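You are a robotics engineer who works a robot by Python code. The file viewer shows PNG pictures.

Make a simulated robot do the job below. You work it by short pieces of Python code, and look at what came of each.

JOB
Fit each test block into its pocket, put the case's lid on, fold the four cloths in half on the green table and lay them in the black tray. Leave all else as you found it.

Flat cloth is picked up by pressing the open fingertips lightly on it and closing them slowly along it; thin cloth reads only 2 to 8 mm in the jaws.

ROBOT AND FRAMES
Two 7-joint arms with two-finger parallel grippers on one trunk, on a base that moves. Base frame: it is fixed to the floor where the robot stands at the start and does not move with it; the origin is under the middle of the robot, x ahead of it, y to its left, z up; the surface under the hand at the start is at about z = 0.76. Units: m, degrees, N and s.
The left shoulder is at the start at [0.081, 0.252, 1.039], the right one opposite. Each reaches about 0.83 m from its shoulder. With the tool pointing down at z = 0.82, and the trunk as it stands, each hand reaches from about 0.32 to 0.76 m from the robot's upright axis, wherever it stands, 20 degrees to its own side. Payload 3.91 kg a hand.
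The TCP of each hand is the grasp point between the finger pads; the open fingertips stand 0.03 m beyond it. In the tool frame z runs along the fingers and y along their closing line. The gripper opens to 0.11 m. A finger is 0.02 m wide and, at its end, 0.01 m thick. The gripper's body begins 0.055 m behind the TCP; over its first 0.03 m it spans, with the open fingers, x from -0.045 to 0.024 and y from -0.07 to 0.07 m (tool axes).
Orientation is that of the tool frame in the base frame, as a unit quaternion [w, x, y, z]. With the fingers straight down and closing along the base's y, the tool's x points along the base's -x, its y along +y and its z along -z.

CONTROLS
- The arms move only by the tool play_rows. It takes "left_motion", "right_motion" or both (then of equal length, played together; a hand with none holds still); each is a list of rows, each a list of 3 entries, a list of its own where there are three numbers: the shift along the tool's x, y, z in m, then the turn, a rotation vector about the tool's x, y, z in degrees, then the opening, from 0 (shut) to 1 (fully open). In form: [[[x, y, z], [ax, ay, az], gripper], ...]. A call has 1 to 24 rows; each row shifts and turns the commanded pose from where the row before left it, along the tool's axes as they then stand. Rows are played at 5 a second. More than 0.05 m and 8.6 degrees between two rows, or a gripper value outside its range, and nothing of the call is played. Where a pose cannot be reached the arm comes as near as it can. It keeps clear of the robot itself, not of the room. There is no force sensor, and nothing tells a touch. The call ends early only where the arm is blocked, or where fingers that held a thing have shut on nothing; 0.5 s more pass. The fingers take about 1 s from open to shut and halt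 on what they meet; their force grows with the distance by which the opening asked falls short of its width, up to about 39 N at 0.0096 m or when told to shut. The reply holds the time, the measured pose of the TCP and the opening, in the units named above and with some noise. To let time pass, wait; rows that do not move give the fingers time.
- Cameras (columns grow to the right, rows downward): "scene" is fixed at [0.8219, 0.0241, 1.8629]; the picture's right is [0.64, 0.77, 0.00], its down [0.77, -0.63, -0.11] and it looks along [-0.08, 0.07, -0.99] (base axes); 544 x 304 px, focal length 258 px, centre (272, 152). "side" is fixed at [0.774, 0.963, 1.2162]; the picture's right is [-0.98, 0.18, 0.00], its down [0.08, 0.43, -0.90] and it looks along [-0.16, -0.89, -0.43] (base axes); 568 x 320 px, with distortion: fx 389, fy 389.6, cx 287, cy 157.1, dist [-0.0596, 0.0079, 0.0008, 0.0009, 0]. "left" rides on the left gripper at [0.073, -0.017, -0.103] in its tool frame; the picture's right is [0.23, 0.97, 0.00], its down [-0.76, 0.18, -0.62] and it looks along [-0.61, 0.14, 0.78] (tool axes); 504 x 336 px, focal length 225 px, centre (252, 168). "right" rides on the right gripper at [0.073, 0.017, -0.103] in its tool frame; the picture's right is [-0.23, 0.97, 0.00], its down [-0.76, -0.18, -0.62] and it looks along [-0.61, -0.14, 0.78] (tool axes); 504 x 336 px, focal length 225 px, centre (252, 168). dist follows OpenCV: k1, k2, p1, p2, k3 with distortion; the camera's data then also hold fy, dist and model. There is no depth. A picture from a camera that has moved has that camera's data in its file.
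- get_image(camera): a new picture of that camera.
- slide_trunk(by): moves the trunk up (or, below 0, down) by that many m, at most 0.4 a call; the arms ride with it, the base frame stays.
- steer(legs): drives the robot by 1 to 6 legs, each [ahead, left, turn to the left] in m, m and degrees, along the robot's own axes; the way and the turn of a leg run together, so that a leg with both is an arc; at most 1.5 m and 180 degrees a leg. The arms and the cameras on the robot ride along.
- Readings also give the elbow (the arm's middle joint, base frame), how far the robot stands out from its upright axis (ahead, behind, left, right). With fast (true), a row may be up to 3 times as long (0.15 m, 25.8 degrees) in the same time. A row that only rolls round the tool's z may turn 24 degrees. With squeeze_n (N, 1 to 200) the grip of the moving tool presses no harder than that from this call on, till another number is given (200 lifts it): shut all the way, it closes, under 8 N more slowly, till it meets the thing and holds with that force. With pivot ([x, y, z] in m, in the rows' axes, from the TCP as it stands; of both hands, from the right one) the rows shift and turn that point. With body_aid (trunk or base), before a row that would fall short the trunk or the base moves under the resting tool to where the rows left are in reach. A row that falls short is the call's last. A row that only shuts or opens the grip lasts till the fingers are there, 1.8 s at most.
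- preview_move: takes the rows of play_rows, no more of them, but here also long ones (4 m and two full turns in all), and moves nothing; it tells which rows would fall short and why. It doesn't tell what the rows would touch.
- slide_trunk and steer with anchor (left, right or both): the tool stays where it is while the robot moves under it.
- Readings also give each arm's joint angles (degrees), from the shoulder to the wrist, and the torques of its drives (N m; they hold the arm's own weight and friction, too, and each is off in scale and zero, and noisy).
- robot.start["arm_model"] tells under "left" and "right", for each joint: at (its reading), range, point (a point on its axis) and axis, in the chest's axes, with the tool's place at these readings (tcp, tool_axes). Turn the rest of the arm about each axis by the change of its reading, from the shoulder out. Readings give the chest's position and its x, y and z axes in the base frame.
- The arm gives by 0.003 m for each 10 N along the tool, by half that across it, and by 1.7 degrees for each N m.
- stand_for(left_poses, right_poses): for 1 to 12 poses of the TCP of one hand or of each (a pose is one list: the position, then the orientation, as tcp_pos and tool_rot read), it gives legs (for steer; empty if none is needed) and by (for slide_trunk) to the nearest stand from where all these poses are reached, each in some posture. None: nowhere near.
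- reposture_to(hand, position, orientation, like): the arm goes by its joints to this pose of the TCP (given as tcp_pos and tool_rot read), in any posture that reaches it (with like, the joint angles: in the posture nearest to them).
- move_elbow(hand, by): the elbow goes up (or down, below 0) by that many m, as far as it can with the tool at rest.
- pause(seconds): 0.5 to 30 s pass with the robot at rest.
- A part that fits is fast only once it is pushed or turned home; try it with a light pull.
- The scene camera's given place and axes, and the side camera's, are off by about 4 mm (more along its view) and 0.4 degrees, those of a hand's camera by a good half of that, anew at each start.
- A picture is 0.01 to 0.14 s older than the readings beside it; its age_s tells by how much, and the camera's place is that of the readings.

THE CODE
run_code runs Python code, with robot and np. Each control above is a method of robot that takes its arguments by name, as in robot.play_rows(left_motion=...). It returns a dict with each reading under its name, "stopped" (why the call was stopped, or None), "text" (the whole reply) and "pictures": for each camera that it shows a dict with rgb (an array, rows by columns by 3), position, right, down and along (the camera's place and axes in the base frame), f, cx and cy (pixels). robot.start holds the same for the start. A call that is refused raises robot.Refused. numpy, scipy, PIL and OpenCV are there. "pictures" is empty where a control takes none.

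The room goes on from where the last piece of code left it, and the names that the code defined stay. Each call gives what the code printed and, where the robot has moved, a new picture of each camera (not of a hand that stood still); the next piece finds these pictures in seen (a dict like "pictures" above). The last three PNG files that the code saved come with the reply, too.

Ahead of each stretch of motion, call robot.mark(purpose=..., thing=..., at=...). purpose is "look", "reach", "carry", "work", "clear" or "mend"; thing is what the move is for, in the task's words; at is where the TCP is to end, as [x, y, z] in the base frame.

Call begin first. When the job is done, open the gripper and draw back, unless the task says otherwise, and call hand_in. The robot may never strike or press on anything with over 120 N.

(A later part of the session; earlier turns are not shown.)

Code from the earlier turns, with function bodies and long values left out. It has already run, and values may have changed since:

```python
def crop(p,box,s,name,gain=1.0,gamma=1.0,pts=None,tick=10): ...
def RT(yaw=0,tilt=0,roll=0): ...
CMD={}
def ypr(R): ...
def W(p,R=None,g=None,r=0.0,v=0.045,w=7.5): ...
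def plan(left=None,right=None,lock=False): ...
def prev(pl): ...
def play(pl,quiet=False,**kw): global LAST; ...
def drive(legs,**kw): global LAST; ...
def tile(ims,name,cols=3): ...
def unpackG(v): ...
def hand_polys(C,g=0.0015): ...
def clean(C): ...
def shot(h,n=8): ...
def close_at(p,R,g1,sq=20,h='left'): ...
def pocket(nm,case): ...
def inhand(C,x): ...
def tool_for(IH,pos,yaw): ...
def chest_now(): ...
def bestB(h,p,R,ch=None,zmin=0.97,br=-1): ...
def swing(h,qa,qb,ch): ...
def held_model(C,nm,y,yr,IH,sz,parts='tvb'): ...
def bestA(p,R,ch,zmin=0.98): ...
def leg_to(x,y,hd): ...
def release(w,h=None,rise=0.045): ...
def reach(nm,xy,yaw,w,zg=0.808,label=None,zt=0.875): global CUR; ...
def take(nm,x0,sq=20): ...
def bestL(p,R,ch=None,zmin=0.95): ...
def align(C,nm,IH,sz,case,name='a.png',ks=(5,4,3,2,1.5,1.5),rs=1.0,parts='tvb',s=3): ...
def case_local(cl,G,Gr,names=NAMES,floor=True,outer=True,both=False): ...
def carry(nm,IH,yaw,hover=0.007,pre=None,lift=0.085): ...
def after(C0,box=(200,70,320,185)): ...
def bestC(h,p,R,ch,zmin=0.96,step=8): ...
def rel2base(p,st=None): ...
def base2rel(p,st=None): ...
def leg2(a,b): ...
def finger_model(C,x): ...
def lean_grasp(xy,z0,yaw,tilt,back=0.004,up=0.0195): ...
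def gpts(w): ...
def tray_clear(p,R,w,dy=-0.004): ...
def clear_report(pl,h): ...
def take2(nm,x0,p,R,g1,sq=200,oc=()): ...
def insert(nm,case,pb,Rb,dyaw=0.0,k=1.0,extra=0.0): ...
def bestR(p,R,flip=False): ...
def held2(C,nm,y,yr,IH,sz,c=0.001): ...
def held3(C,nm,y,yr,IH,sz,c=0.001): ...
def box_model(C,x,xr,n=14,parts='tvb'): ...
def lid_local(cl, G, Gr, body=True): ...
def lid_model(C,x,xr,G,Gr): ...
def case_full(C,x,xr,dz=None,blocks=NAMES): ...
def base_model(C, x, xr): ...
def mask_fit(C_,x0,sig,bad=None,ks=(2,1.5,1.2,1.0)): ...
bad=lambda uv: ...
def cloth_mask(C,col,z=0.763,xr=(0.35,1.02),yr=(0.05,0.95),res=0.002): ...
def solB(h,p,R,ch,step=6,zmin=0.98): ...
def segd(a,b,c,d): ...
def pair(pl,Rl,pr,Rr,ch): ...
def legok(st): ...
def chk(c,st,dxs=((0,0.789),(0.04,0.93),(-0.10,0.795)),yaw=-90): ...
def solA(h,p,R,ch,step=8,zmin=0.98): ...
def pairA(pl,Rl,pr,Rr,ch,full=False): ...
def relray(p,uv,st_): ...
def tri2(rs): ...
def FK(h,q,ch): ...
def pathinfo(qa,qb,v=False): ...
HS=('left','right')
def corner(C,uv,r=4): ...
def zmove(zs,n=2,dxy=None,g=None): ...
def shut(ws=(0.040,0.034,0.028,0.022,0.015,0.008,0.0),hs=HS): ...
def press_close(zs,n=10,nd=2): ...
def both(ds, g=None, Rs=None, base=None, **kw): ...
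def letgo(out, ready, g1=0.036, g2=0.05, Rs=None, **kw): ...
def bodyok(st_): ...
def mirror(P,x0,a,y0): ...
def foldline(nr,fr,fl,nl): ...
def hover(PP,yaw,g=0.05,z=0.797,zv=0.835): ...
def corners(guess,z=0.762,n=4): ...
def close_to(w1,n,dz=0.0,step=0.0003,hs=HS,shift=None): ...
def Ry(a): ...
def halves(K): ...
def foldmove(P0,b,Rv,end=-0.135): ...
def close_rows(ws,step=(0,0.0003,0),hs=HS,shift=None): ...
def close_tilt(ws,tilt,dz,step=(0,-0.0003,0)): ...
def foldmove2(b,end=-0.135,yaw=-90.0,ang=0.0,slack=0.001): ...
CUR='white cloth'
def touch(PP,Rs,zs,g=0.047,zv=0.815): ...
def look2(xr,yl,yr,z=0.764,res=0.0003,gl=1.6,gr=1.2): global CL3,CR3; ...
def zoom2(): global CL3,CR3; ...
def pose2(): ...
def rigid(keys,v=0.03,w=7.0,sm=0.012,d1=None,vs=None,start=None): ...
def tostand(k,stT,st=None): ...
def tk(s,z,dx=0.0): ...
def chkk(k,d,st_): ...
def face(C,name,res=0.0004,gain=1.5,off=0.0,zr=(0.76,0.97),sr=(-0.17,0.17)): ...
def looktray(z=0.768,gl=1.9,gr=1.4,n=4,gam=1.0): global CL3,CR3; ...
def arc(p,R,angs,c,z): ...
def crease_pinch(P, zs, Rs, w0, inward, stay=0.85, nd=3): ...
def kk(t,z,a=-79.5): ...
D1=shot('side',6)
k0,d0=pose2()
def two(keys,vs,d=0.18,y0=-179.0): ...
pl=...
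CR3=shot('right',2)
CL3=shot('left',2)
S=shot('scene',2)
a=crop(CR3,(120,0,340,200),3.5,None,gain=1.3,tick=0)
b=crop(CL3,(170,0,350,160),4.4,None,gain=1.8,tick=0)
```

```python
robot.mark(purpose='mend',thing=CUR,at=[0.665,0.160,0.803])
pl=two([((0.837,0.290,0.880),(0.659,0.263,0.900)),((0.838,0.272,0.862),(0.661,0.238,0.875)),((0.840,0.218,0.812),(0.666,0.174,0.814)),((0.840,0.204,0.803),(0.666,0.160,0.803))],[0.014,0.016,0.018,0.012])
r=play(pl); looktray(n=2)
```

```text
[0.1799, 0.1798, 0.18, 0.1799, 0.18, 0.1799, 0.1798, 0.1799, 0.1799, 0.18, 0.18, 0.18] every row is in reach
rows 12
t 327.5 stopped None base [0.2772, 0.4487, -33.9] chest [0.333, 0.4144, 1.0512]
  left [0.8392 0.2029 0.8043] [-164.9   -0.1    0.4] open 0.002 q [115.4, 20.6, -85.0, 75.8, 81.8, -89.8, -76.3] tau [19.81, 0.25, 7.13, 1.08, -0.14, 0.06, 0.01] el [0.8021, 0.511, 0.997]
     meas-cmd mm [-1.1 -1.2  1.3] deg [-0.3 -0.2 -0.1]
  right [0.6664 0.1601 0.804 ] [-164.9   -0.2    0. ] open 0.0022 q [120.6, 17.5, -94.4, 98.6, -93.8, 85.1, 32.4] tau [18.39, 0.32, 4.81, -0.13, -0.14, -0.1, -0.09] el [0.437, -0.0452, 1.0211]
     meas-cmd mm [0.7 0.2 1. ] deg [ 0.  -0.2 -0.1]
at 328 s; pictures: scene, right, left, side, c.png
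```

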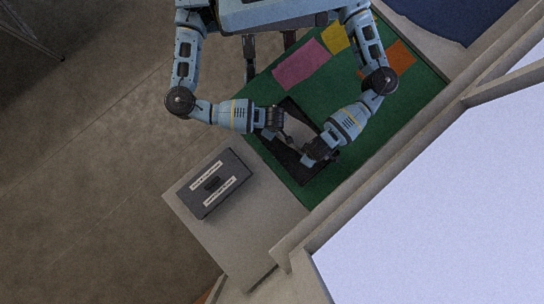

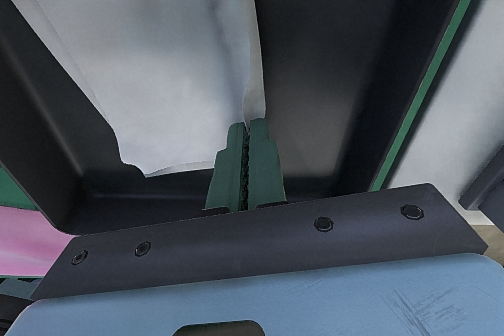

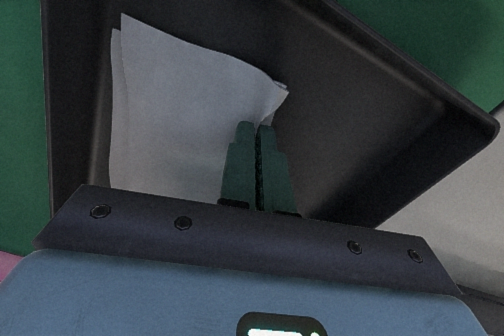

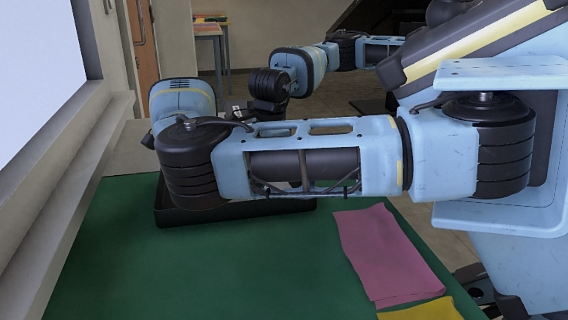

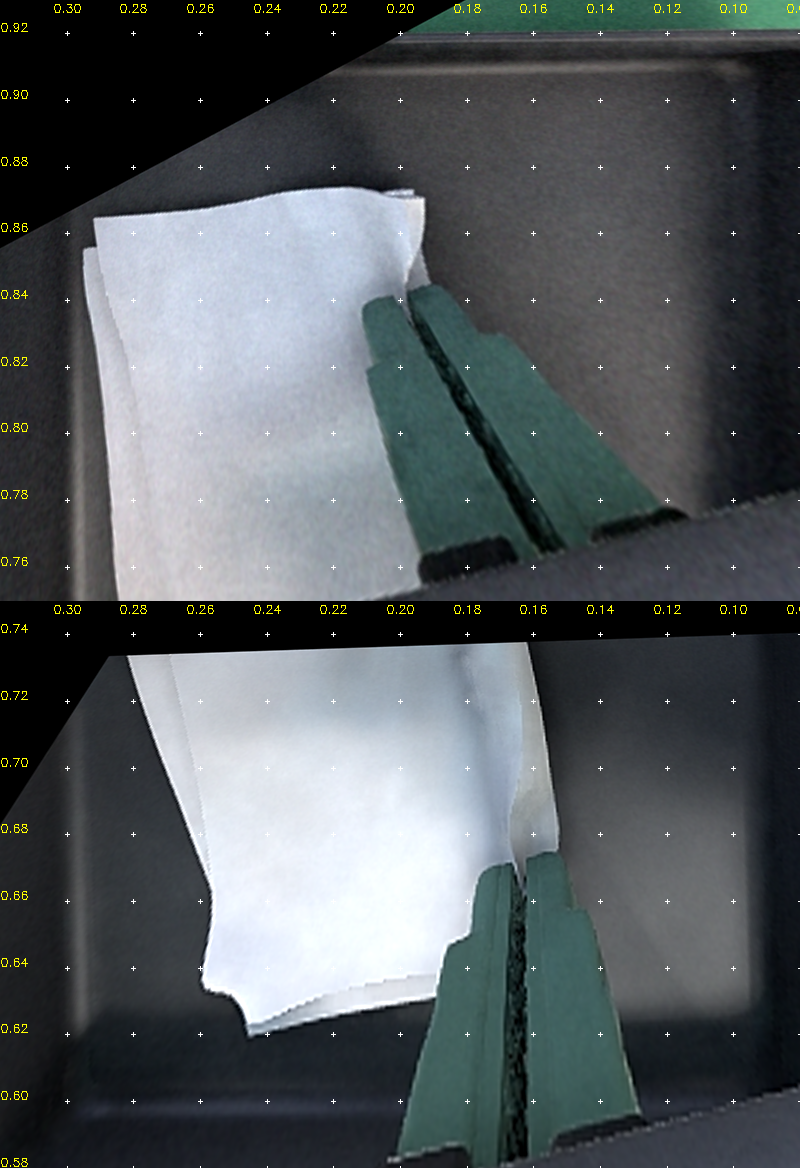

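```python
pl=two([((0.848,0.166,0.8015),(0.668,0.154,0.8025))],[0.014])
r=play(pl,quiet=True)
robot.mark(purpose='clear',thing=CUR,at=[0.668,0.15,0.86])
pl={}
for h in HS:
    p,R=CMD[h]; o=np.array([0.06,-1.,0]); g=0.03/0.11
    pl[h]=[(p+o*0.002,R,0.016/0.11),(p+o*0.008,R,g),(p+o*0.016+[0,0,0.001],R,g),(p+o*0.024+[0,0,0.005],R,g),(p+o*0.027+[0,0,0.022],R,g),(p+o*0.018+[0,0,0.048],R,g),(p+o*0.002+[0,0,0.068],R,g)]
print(prev(pl)); r=play(pl); looktray(n=3,gam=1.3)
```

```text
[0.1797, 0.1793, 0.1793, 0.1797, 0.18] every row is in reach
every row is in reach
rows 7
t 330.7 stopped None base [0.2772, 0.4488, -33.9] chest [0.333, 0.4143, 1.051]
  left [0.8474 0.1632 0.8705] [-175.3    0.4    0.3] open 0.03 q [121.9, 12.5, -82.8, 62.9, 85.7, -95.1, -91.3] tau [21.38, -0.53, 6.91, -0.24, 0.02, -0.09, -0.11] el [0.7859, 0.4659, 1.034]
     meas-cmd mm [-0.5 -0.8  1. ] deg [-0.4  0.3 -0.1]
  right [0.669  0.1523 0.8717] [-175.2   -0.2    0.1] open 0.0304 q [126.5, 18.3, -89.8, 98.3, -87.3, 90.6, 41.4] tau [18.68, 0.09, 5.03, -0.93, -0.03, -0.05, -0.17] el [0.434, -0.0482, 1.056]
     meas-cmd mm [0.7 0.3 1.2] deg [-0.1 -0.2  0. ]
at 331 s; pictures: scene, right, left, side, c.png
```

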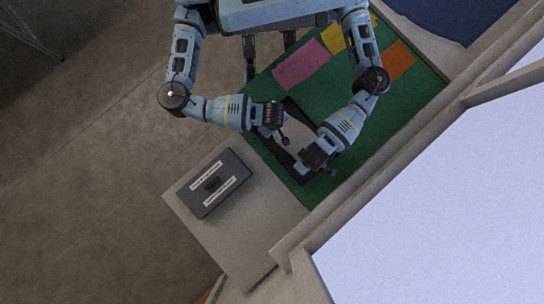

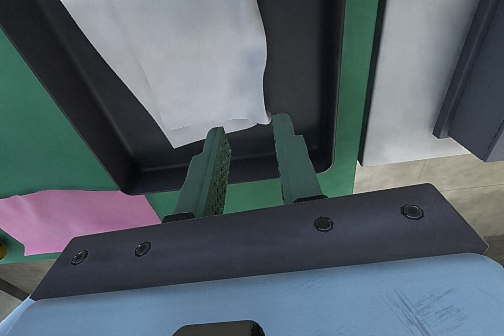

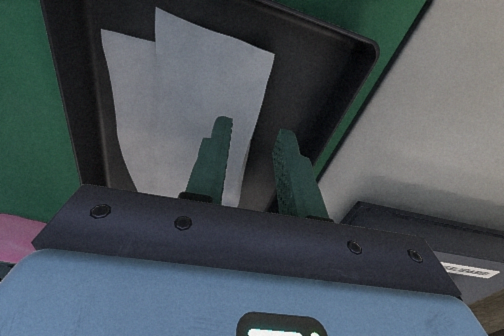

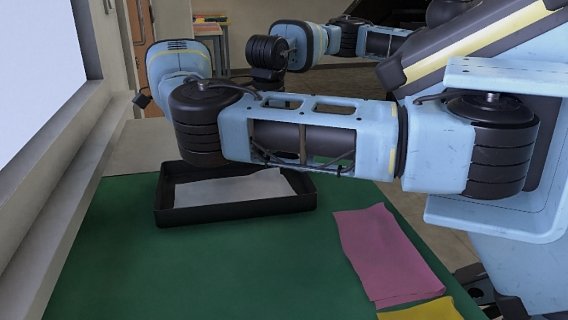

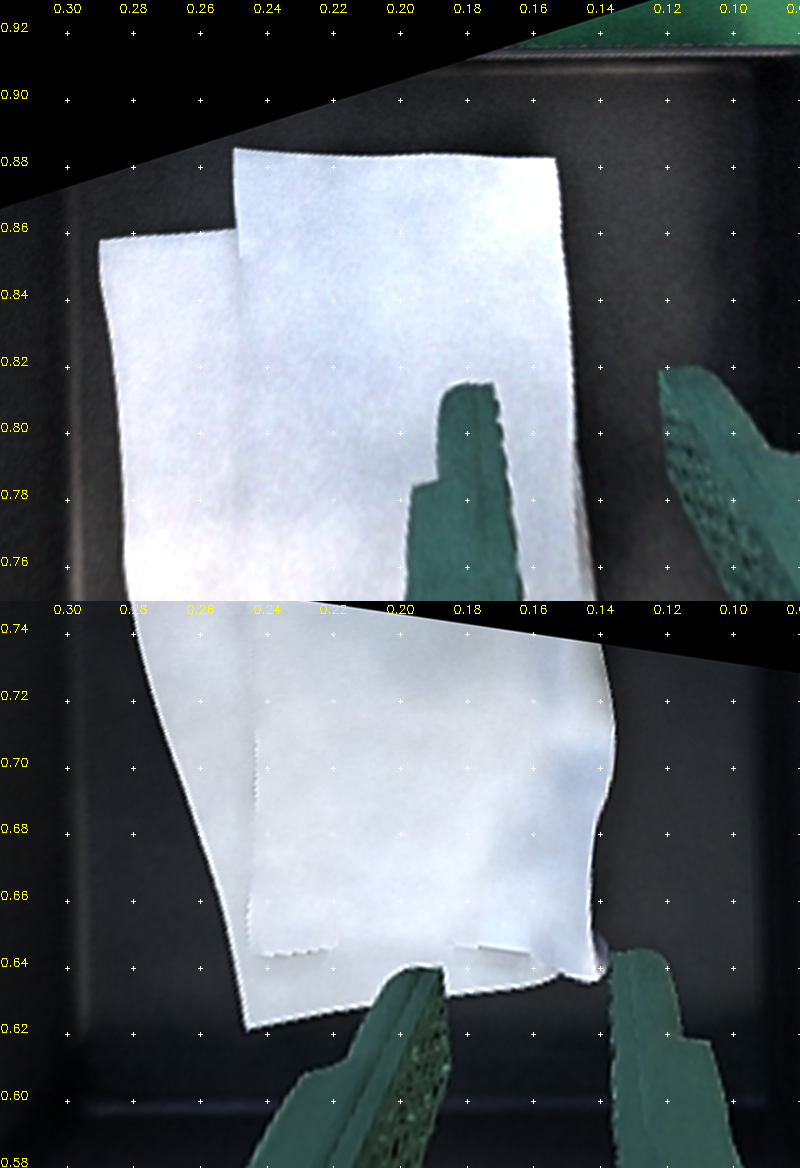

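```python
CR3=shot('right',6); CL3=shot('left',6); D1=shot('side',6)
crop(CR3,(130,30,310,170),6,'a.png',gain=1.25,gamma=1.5,tick=0)
crop(D1,(165,160,305,215),9,'b.png',gain=1.7,gamma=1.2,tick=0)
crop(CL3,(90,0,300,200),5,'c.png',gain=1.9,gamma=1.3,tick=0)
```

```text
at 331 s; pictures: a.png, b.png, c.png
```

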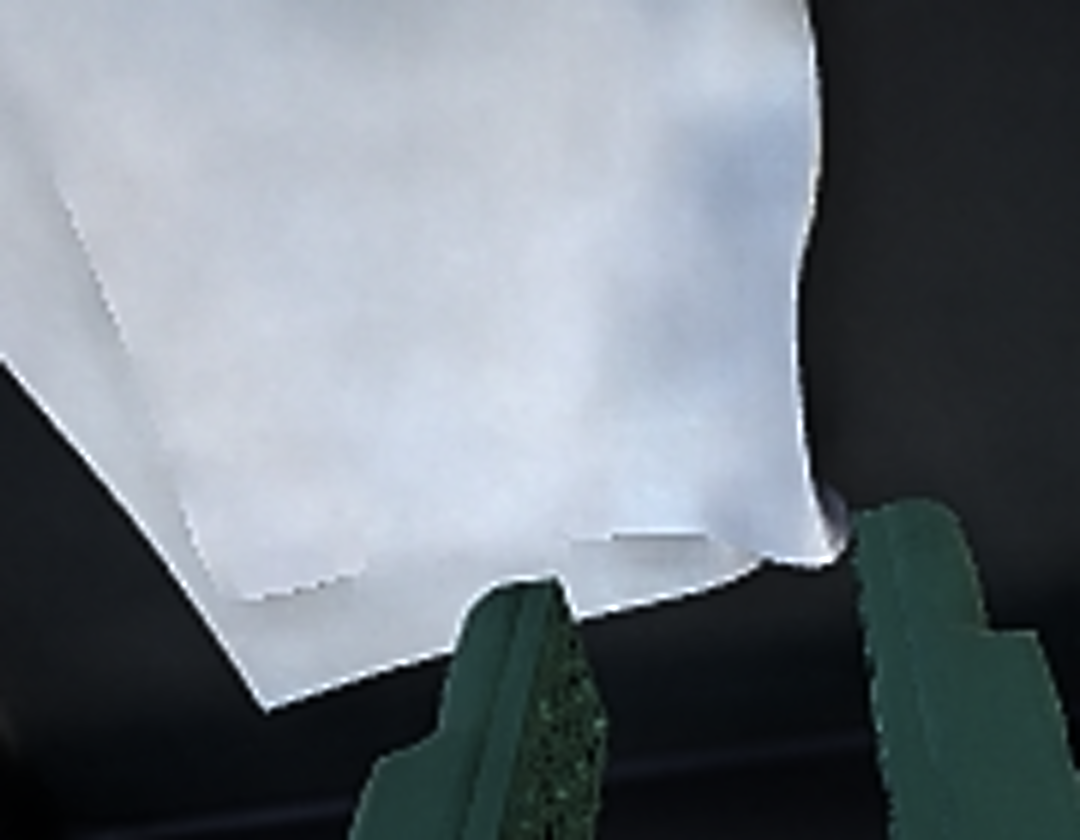

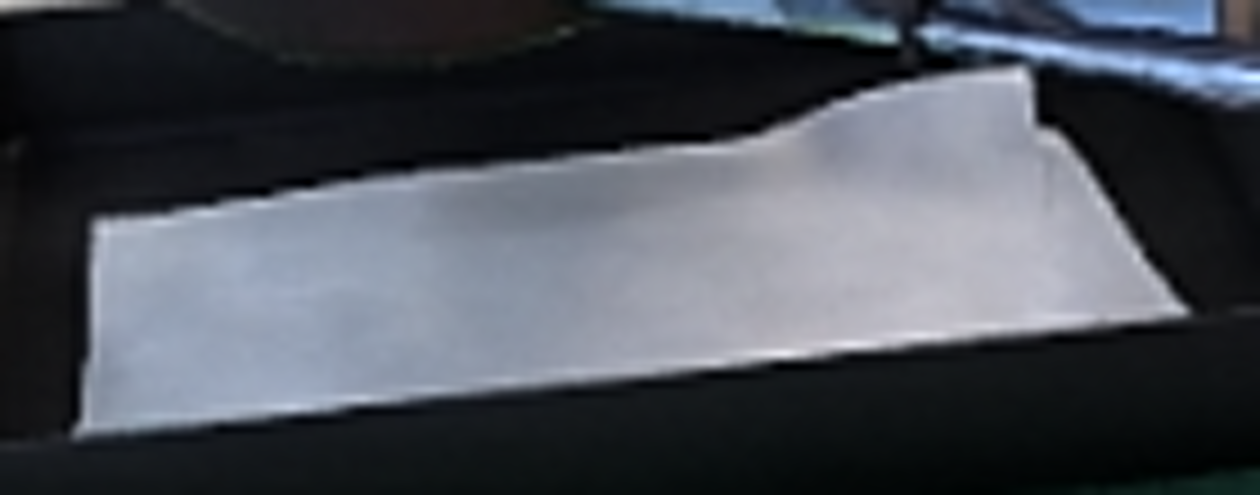

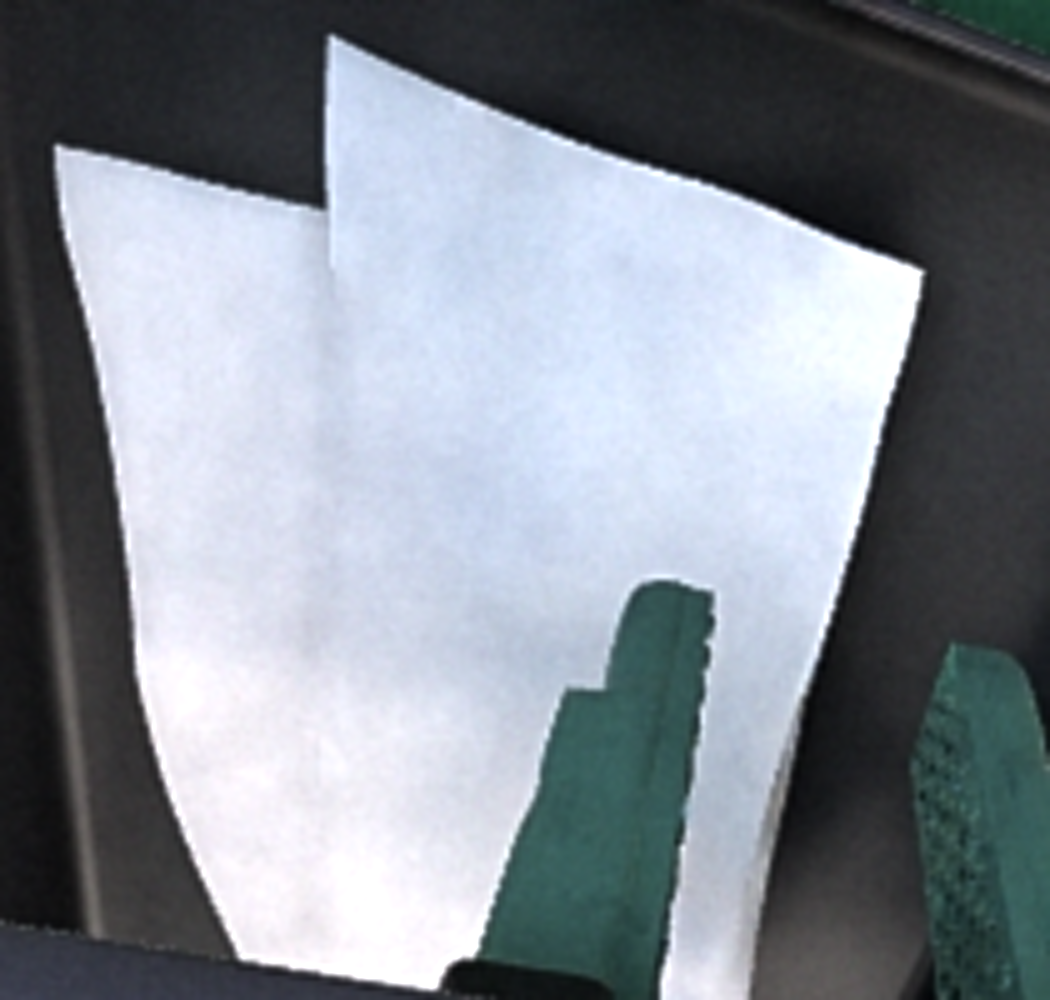

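```python
robot.mark(purpose='mend',thing=CUR,at=[0.668,0.156,0.793])
Rt=RT(-177)
r=crease_pinch({'left':(0.849,0.151),'right':(0.668,0.143)},{'left':0.7915,'right':0.7928},{h:Rt for h in HS},{'left':0.03,'right':0.03},(-0.05,0.999),nd=6)
looktray(n=2,gam=1.3)
```

```text
rows 13
t 333.8 stopped None base [0.2772, 0.4487, -33.9] chest [0.3327, 0.4143, 1.051]
  left [0.8477 0.1618 0.7929] [-177.4    0.2    0.2] open 0.002 q [114.8, 11.8, -84.4, 61.4, 80.9, -88.9, -94.3] tau [19.8, 0.2, 5.82, 1.03, -0.09, -0.11, -0.09] el [0.7821, 0.4641, 0.9919]
     meas-cmd mm [-0.7 -1.5  1.4] deg [-0.2  0.2 -0.4]
  right [0.668  0.1553 0.7949] [-177.1   -0.3    0. ] open 0.0032 q [120.1, 17.9, -95.1, 98.1, -94.4, 84.1, 43.8] tau [17.49, -1.02, 4.31, -0.03, 0.03, -0.12, -0.15] el [0.4361, -0.0469, 1.0172]
     meas-cmd mm [0.6 0.  2.1] deg [ 0.  -0.3 -0.1]
at 334 s; pictures: scene, right, left, side, c.png
```

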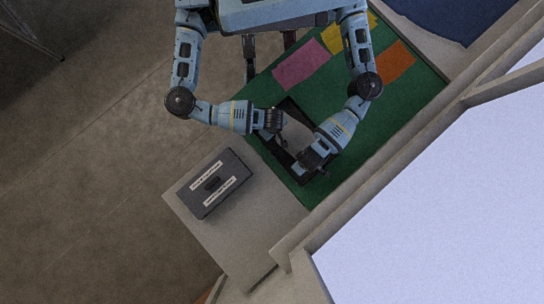

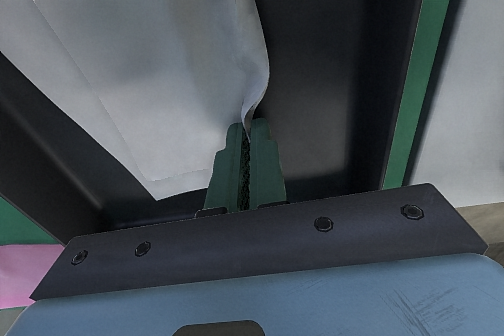

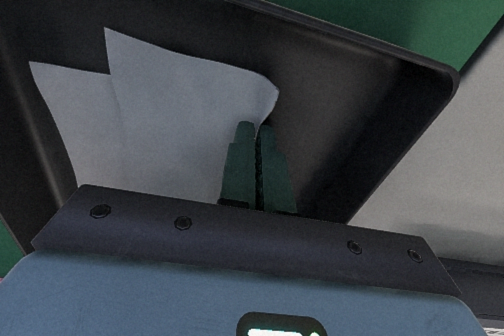

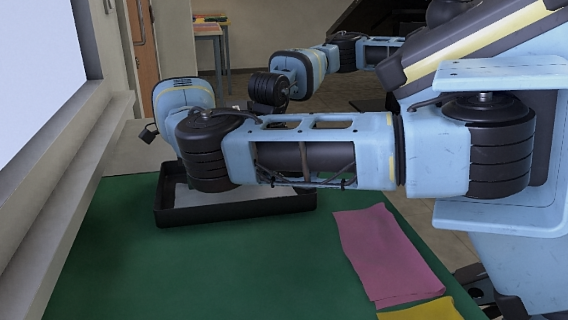

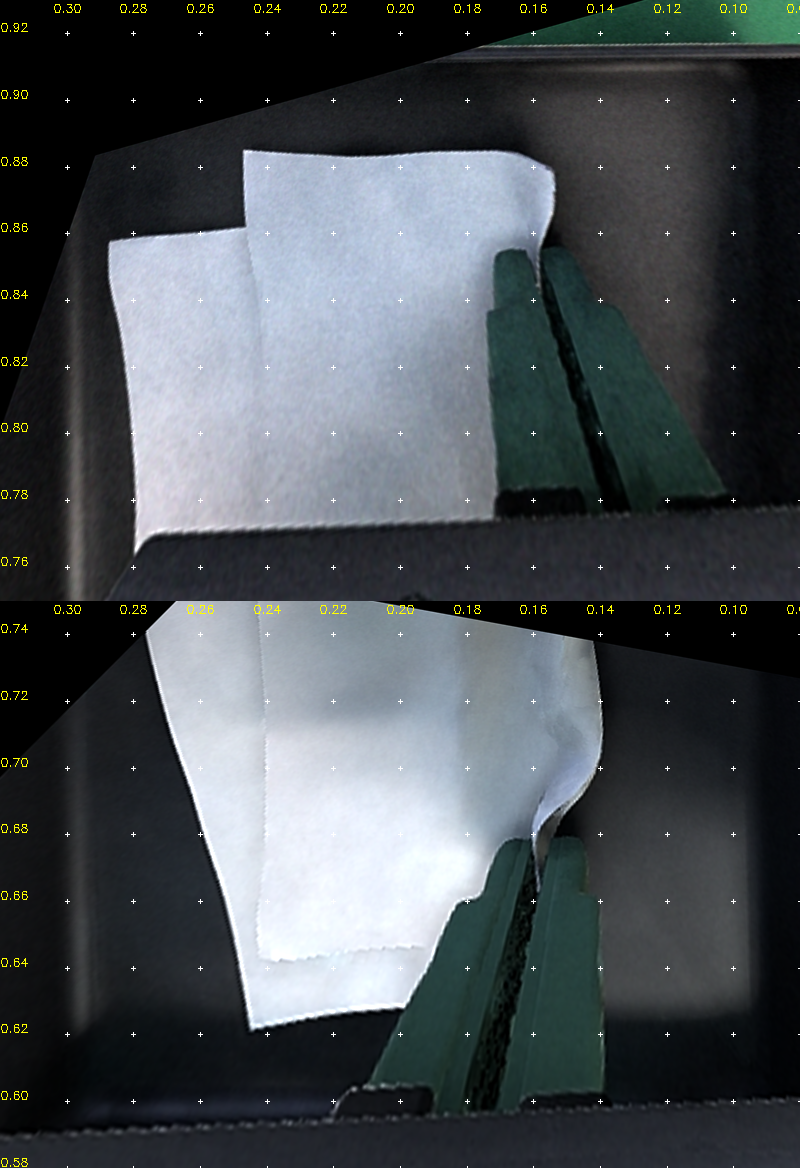

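```python
robot.mark(purpose='mend',thing=CUR,at=[0.662,0.186,0.814])
pl=two([((0.846,0.178,0.83),(0.666,0.172,0.835)),((0.841,0.232,0.877),(0.662,0.225,0.895)),((0.837,0.291,0.894),(0.659,0.288,0.919))],[0.018,0.024,0.02],y0=-179.0)
r=play(pl)
CL3=shot('left',1); a=crop(CL3,(170,0,350,160),4.4,None,gain=1.8,tick=0)
pl=two([((0.837,0.291,0.882),(0.659,0.272,0.902)),((0.838,0.274,0.863),(0.660,0.247,0.876)),((0.839,0.222,0.816),(0.663,0.188,0.816))],[0.014,0.016,0.016])
r=play(pl); looktray(n=2,gam=1.3)
b=crop(CL3,(100,0,320,160),4.4,None,gain=1.8,tick=0); tile([a,b],'a.png',2)
```

```text
[0.181, 0.1806, 0.1802, 0.1799, 0.1799, 0.1799, 0.18, 0.18, 0.18, 0.18, 0.18] every row is in reach
rows 11
t 336.4 stopped None base [0.2772, 0.4487, -33.9] chest [0.3332, 0.4142, 1.0502]
  left [0.8367 0.2901 0.8943] [-177.9    0.3    0.3] open 0.002 q [122.3, 35.7, -80.5, 94.4, 90.0, -98.5, -85.5] tau [18.29, -0.32, 7.73, -0.13, 0.03, -0.1, -0.1] el [0.821, 0.5961, 1.038]
     meas-cmd mm [-0.4 -0.9  0.3] deg [-0.3  0.3  0.1]
  right [0.6589 0.2887 0.9199] [-178.2   -0.1   -0.1] open 0.0032 q [131.9, 1.6, -86.1, 97.7, -81.2, 92.8, 60.9] tau [17.72, 2.27, 4.93, -1.26, -0.16, -0.05, -0.18] el [0.4922, 0.0291, 1.0891]
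     meas-cmd mm [0.  0.7 0.9] deg [ 0.1 -0.1 -0.1]
[0.1799, 0.1798, 0.1799, 0.1799, 0.18, 0.1799, 0.1799, 0.1799, 0.1799, 0.18, 0.18] every row is in reach
rows 11
t 339.2 stopped None base [0.2772, 0.4487, -33.9] chest [0.3331, 0.4142, 1.0503]
  left [0.8384 0.2205 0.8169] [-168.3    0.1    0.3] open 0.002 q [115.8, 23.8, -83.5, 80.3, 82.5, -91.8, -78.5] tau [19.74, 0.64, 7.78, 0.62, -0.06, 0.01, 0.01] el [0.808, 0.5279, 0.9999]
     meas-cmd mm [-1.  -1.6  0.9] deg [-0.4  0.1 -0.2]
  right [0.663  0.1882 0.8174] [-168.3   -0.2    0.1] open 0.0032 q [122.2, 14.7, -93.8, 100.3, -92.3, 86.1, 40.2] tau [18.71, -0.24, 5.16, -0.57, -0.05, -0.01, -0.08] el [0.449, -0.0339, 1.0289]
     meas-cmd mm [0.4 0.3 1.4] deg [-0.1 -0.2 -0.2]
at 339 s; pictures: scene, right, left, side, c.png, a.png
```

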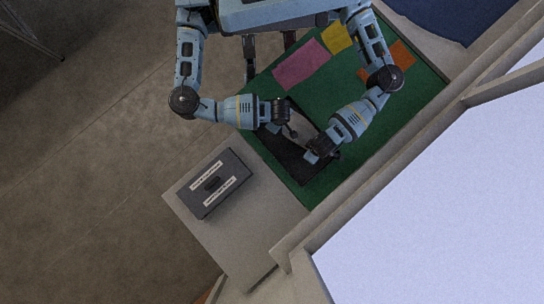

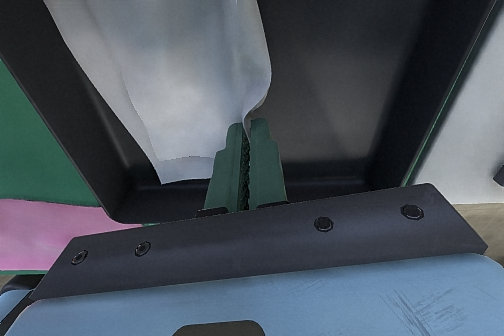

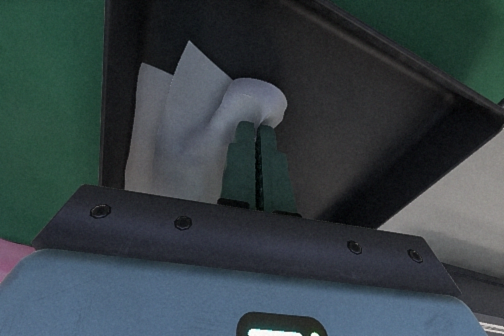

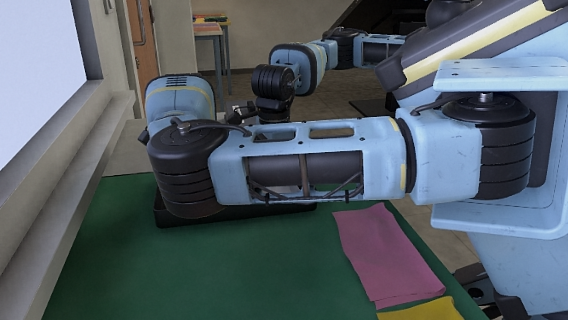

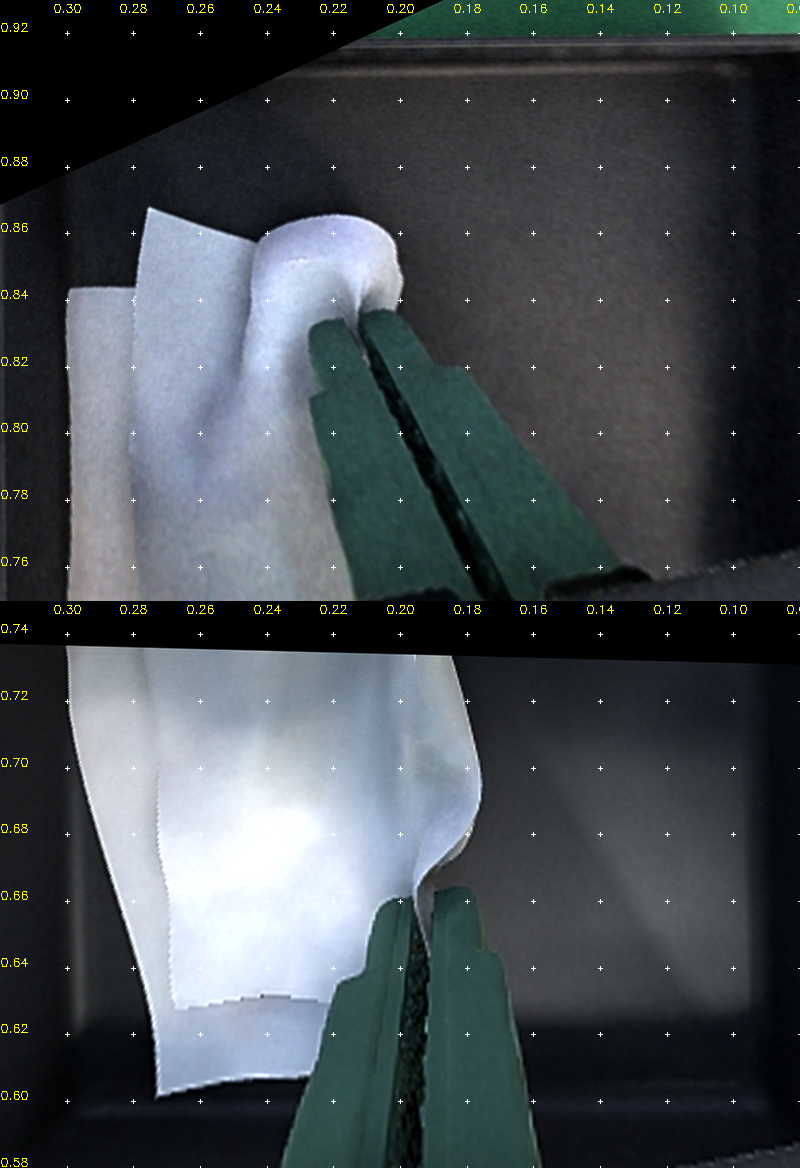

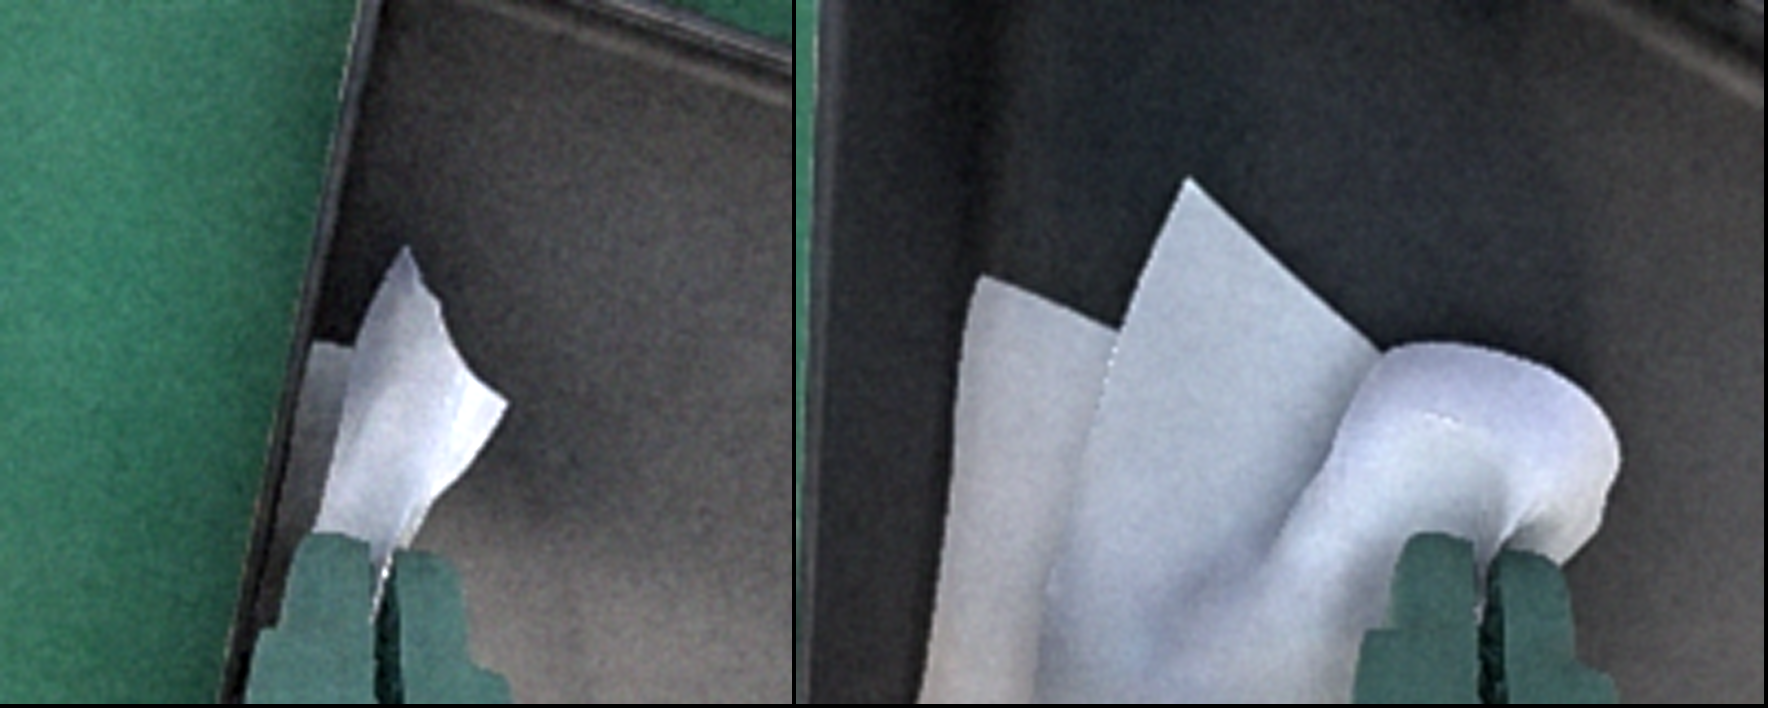

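```python
robot.mark(purpose='mend',thing=CUR,at=[0.70,0.362,0.797])
k0,d0=pose2(); print(k0,d0)
pl=rigid([(k0[0],k0[1]+0.02,0.87,k0[3]-2),(0.752,0.255,0.978,-84)],vs=[0.022,0.03],d1=0.18)
print(prev(pl),len(pl['left'])); r=play(pl)
r=drive([leg_to(0.28,0.45,0)])
D1=shot('side',2); face(D1,'b.png',zr=(0.78,0.99))
```

```text
[  0.751    0.205    0.816  -79.0662] 0.1799999999999999
every row is in reach 9
rows 9
t 341.6 stopped None base [0.2772, 0.4487, -33.9] chest [0.3332, 0.4143, 1.0505]
  left [0.8411 0.2646 0.9781] [-173.     0.1    0.5] open 0.002 q [132.5, 29.7, -81.2, 84.8, 96.9, -103.4, -82.6] tau [19.66, -0.22, 7.55, -0.77, 0.0, -0.11, -0.08] el [0.8131, 0.564, 1.0908]
     meas-cmd mm [-0.4  0.2  0.1] deg [-0.5  0.1 -0. ]
  right [0.6625 0.245  0.9791] [-172.8   -0.1   -0.1] open 0.0032 q [136.6, 6.7, -82.0, 95.3, -76.1, 97.9, 49.5] tau [18.12, 2.52, 5.11, -1.46, 0.01, 0.01, -0.1] el [0.4711, 0.007, 1.1189]
     meas-cmd mm [ 0.  -0.6  1.1] deg [ 0.1 -0.1  0.2]
t 343.9 stopped None base [0.2841, 0.4499, 0.4] chest [0.3463, 0.4513, 1.0507]
  left [0.8509 0.6117 0.9783] [-138.9    0.2    0.3] open 0.002 q [132.5, 29.7, -81.2, 84.8, 96.9, -103.4, -82.6] tau [19.62, -0.52, 7.4, -0.78, -0.06, -0.1, -0.03] el [0.6601, 0.844, 1.0911]
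     meas-cmd mm [0. 0. 0.] deg [0. 0. 0.]
  right [0.7136 0.4958 0.9789] [-138.8   -0.1   -0.1] open 0.0032 q [136.6, 6.7, -82.1, 95.3, -76.1, 97.8, 49.5] tau [17.5, 2.13, 4.79, -1.47, -0.03, -0.03, -0.13] el [0.6879, 0.1919, 1.1191]
     meas-cmd mm [0. 0. 0.] deg [0. 0. 0.]
at 344 s; pictures: scene, right, left, side, b.png
```

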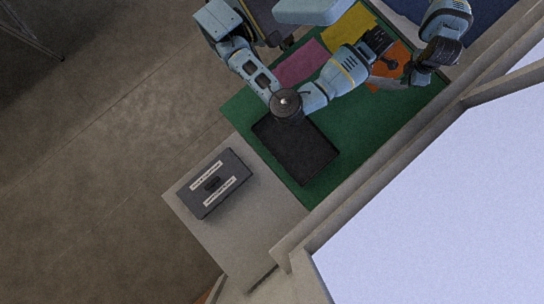

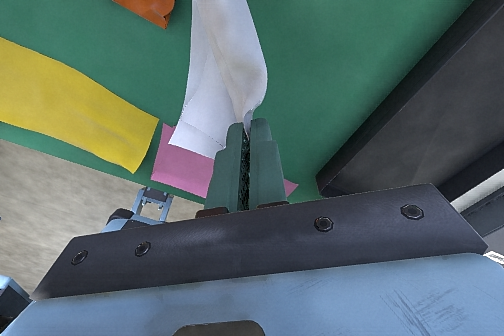

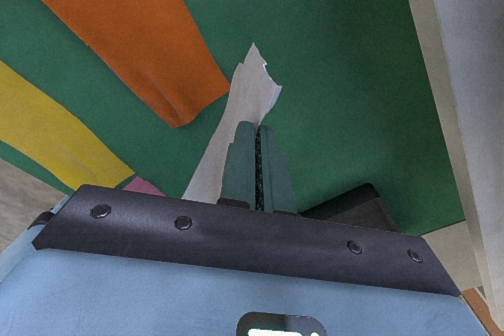

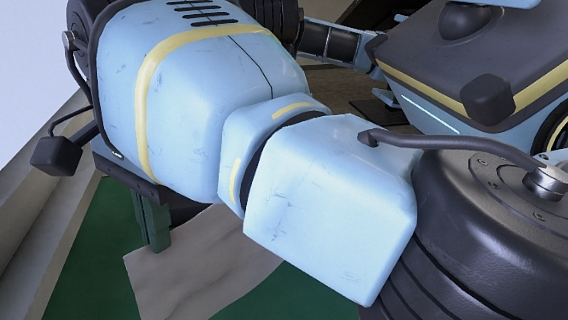

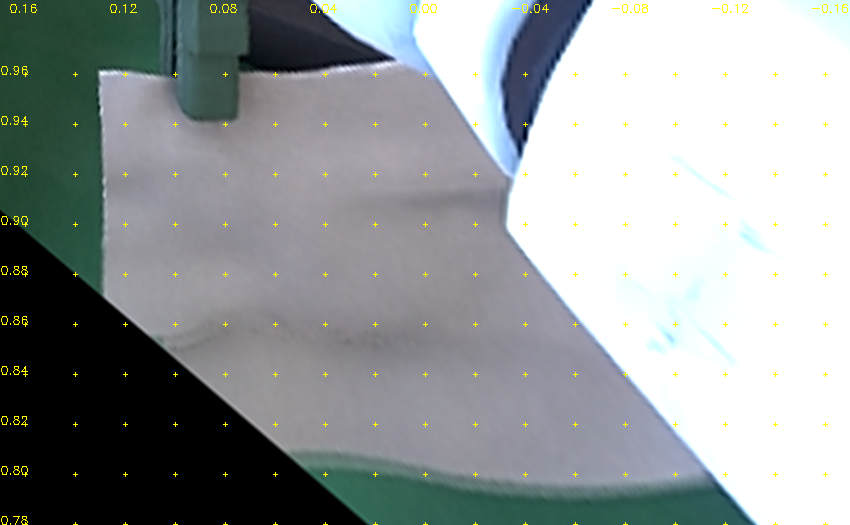

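```python
k0,d0=pose2(); print(k0,d0)
for h in HS: CMD[h]=(CMD[h][0],RT(ypr(CMD[h][1])[0]))
pl=rigid([(0.853,0.452,0.95,0.0),(0.853,0.452,0.935,0.0),(0.815,0.452,0.897,0),(0.72,0.452,0.803,0),(0.703,0.452,0.7965,0)],vs=[0.028,0.012,0.016,0.018,0.012],d1=0.18)
print(prev(pl),len(pl['left'])); r=play(pl)
look2((0.67,0.87),(0.46,0.62),(0.30,0.44))
```

```text
[  0.7823   0.5537   0.9786 -49.8311] 0.17967776712771114
every row is in reach 23
rows 23
t 350.6 stopped None base [0.2841, 0.4499, 0.4] chest [0.346, 0.4514, 1.0514]
  left [0.7038 0.5412 0.7978] [-88.9   0.5   0.2] open 0.002 q [116.9, 30.5, -92.3, 118.1, 82.1, -87.2, -1.3] tau [14.33, 0.77, 6.08, 0.98, 0.37, -0.34, -0.05] el [0.661, 0.848, 1.0041]
     meas-cmd mm [ 0.8 -0.8  1.3] deg [-0.5 -0.2  0.2]
  right [0.7035 0.3624 0.7963] [-88.7  -0.1   0.1] open 0.0028 q [115.4, 30.8, -91.0, 118.3, -98.6, 88.6, -3.3] tau [15.67, 0.4, 4.18, 0.53, 0.04, -0.03, -0.04] el [0.6631, 0.0561, 0.9979]
     meas-cmd mm [ 0.5  0.4 -0.2] deg [ 0.1 -0.1  0.2]
at 351 s; pictures: scene, right, left, side, c.png
```

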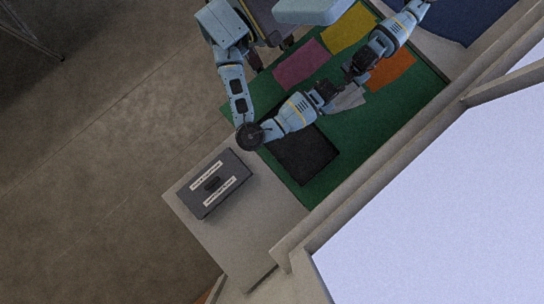

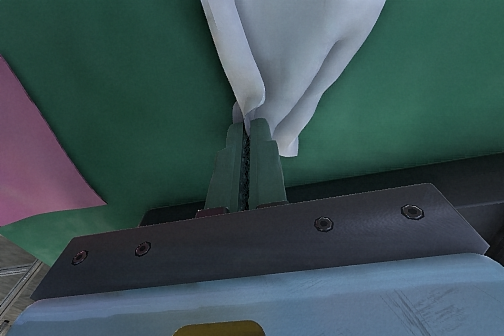

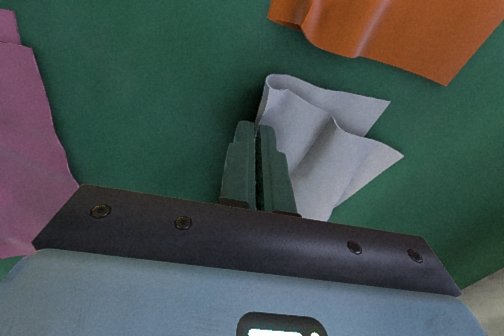

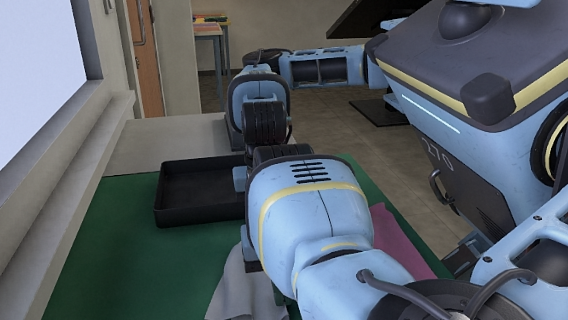

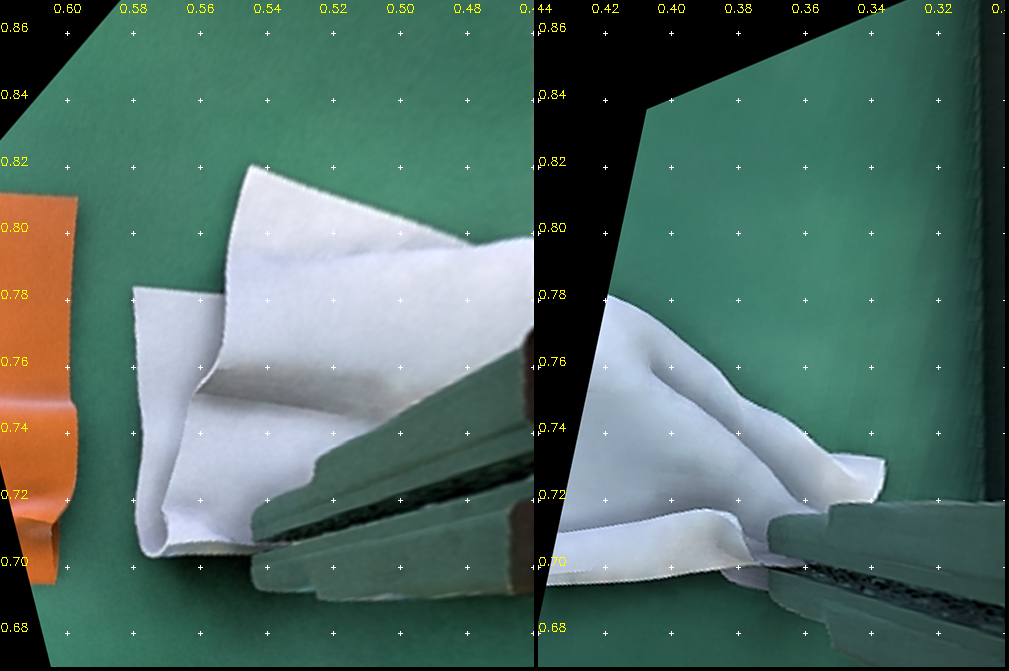

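```python
robot.mark(purpose='mend',thing=CUR,at=[0.86,0.362,0.955])
pl=rigid([(0.72,0.452,0.84,0.0),(0.79,0.452,0.93,0.0),(0.855,0.452,0.958,0)],vs=[0.02,0.024,0.018],d1=0.18)
print(prev(pl),len(pl['left'])); r=play(pl)
import time; time.sleep(1.0)
CR3=shot('right',3); CL3=shot('left',3); D1=shot('side',3); S=shot('scene',4)
a=crop(CR3,(150,0,350,200),3.8,None,gain=1.3,tick=0); b=crop(CL3,(170,0,350,200),3.8,None,gain=1.8,tick=0); tile([b,a],'a.png',2)
crop(D1,(100,200,260,320),6,'b.png',gain=1.8,tick=0)
crop(S,(320,60,410,150),9,'c.png',gain=1.8,tick=0)
```

```text
every row is in reach 13
rows 13
t 353.8 stopped None base [0.2841, 0.4499, 0.4] chest [0.3458, 0.4515, 1.0507]
  left [0.8549 0.5426 0.9585] [-89.    0.2   0.1] open 0.0018 q [131.8, 20.1, -83.5, 79.9, 96.1, -100.1, -28.4] tau [19.22, 0.12, 7.03, -0.6, -0.06, -0.03, -0.03] el [0.6801, 0.7918, 1.0888]
     meas-cmd mm [-0.1  0.6  0.5] deg [-0.2 -0.1  0. ]
  right [0.8546 0.3632 0.957 ] [-88.9   0.1   0.2] open 0.0028 q [130.7, 20.3, -82.0, 80.5, -85.3, 101.3, -29.7] tau [21.42, 0.79, 4.64, -0.63, -0.05, -0.06, -0.07] el [0.6839, 0.113, 1.084]
     meas-cmd mm [-0.4  1.2 -1. ] deg [-0.1 -0.2  0.1]
at 355 s; pictures: scene, right, left, side, a.png, b.png, c.png
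```

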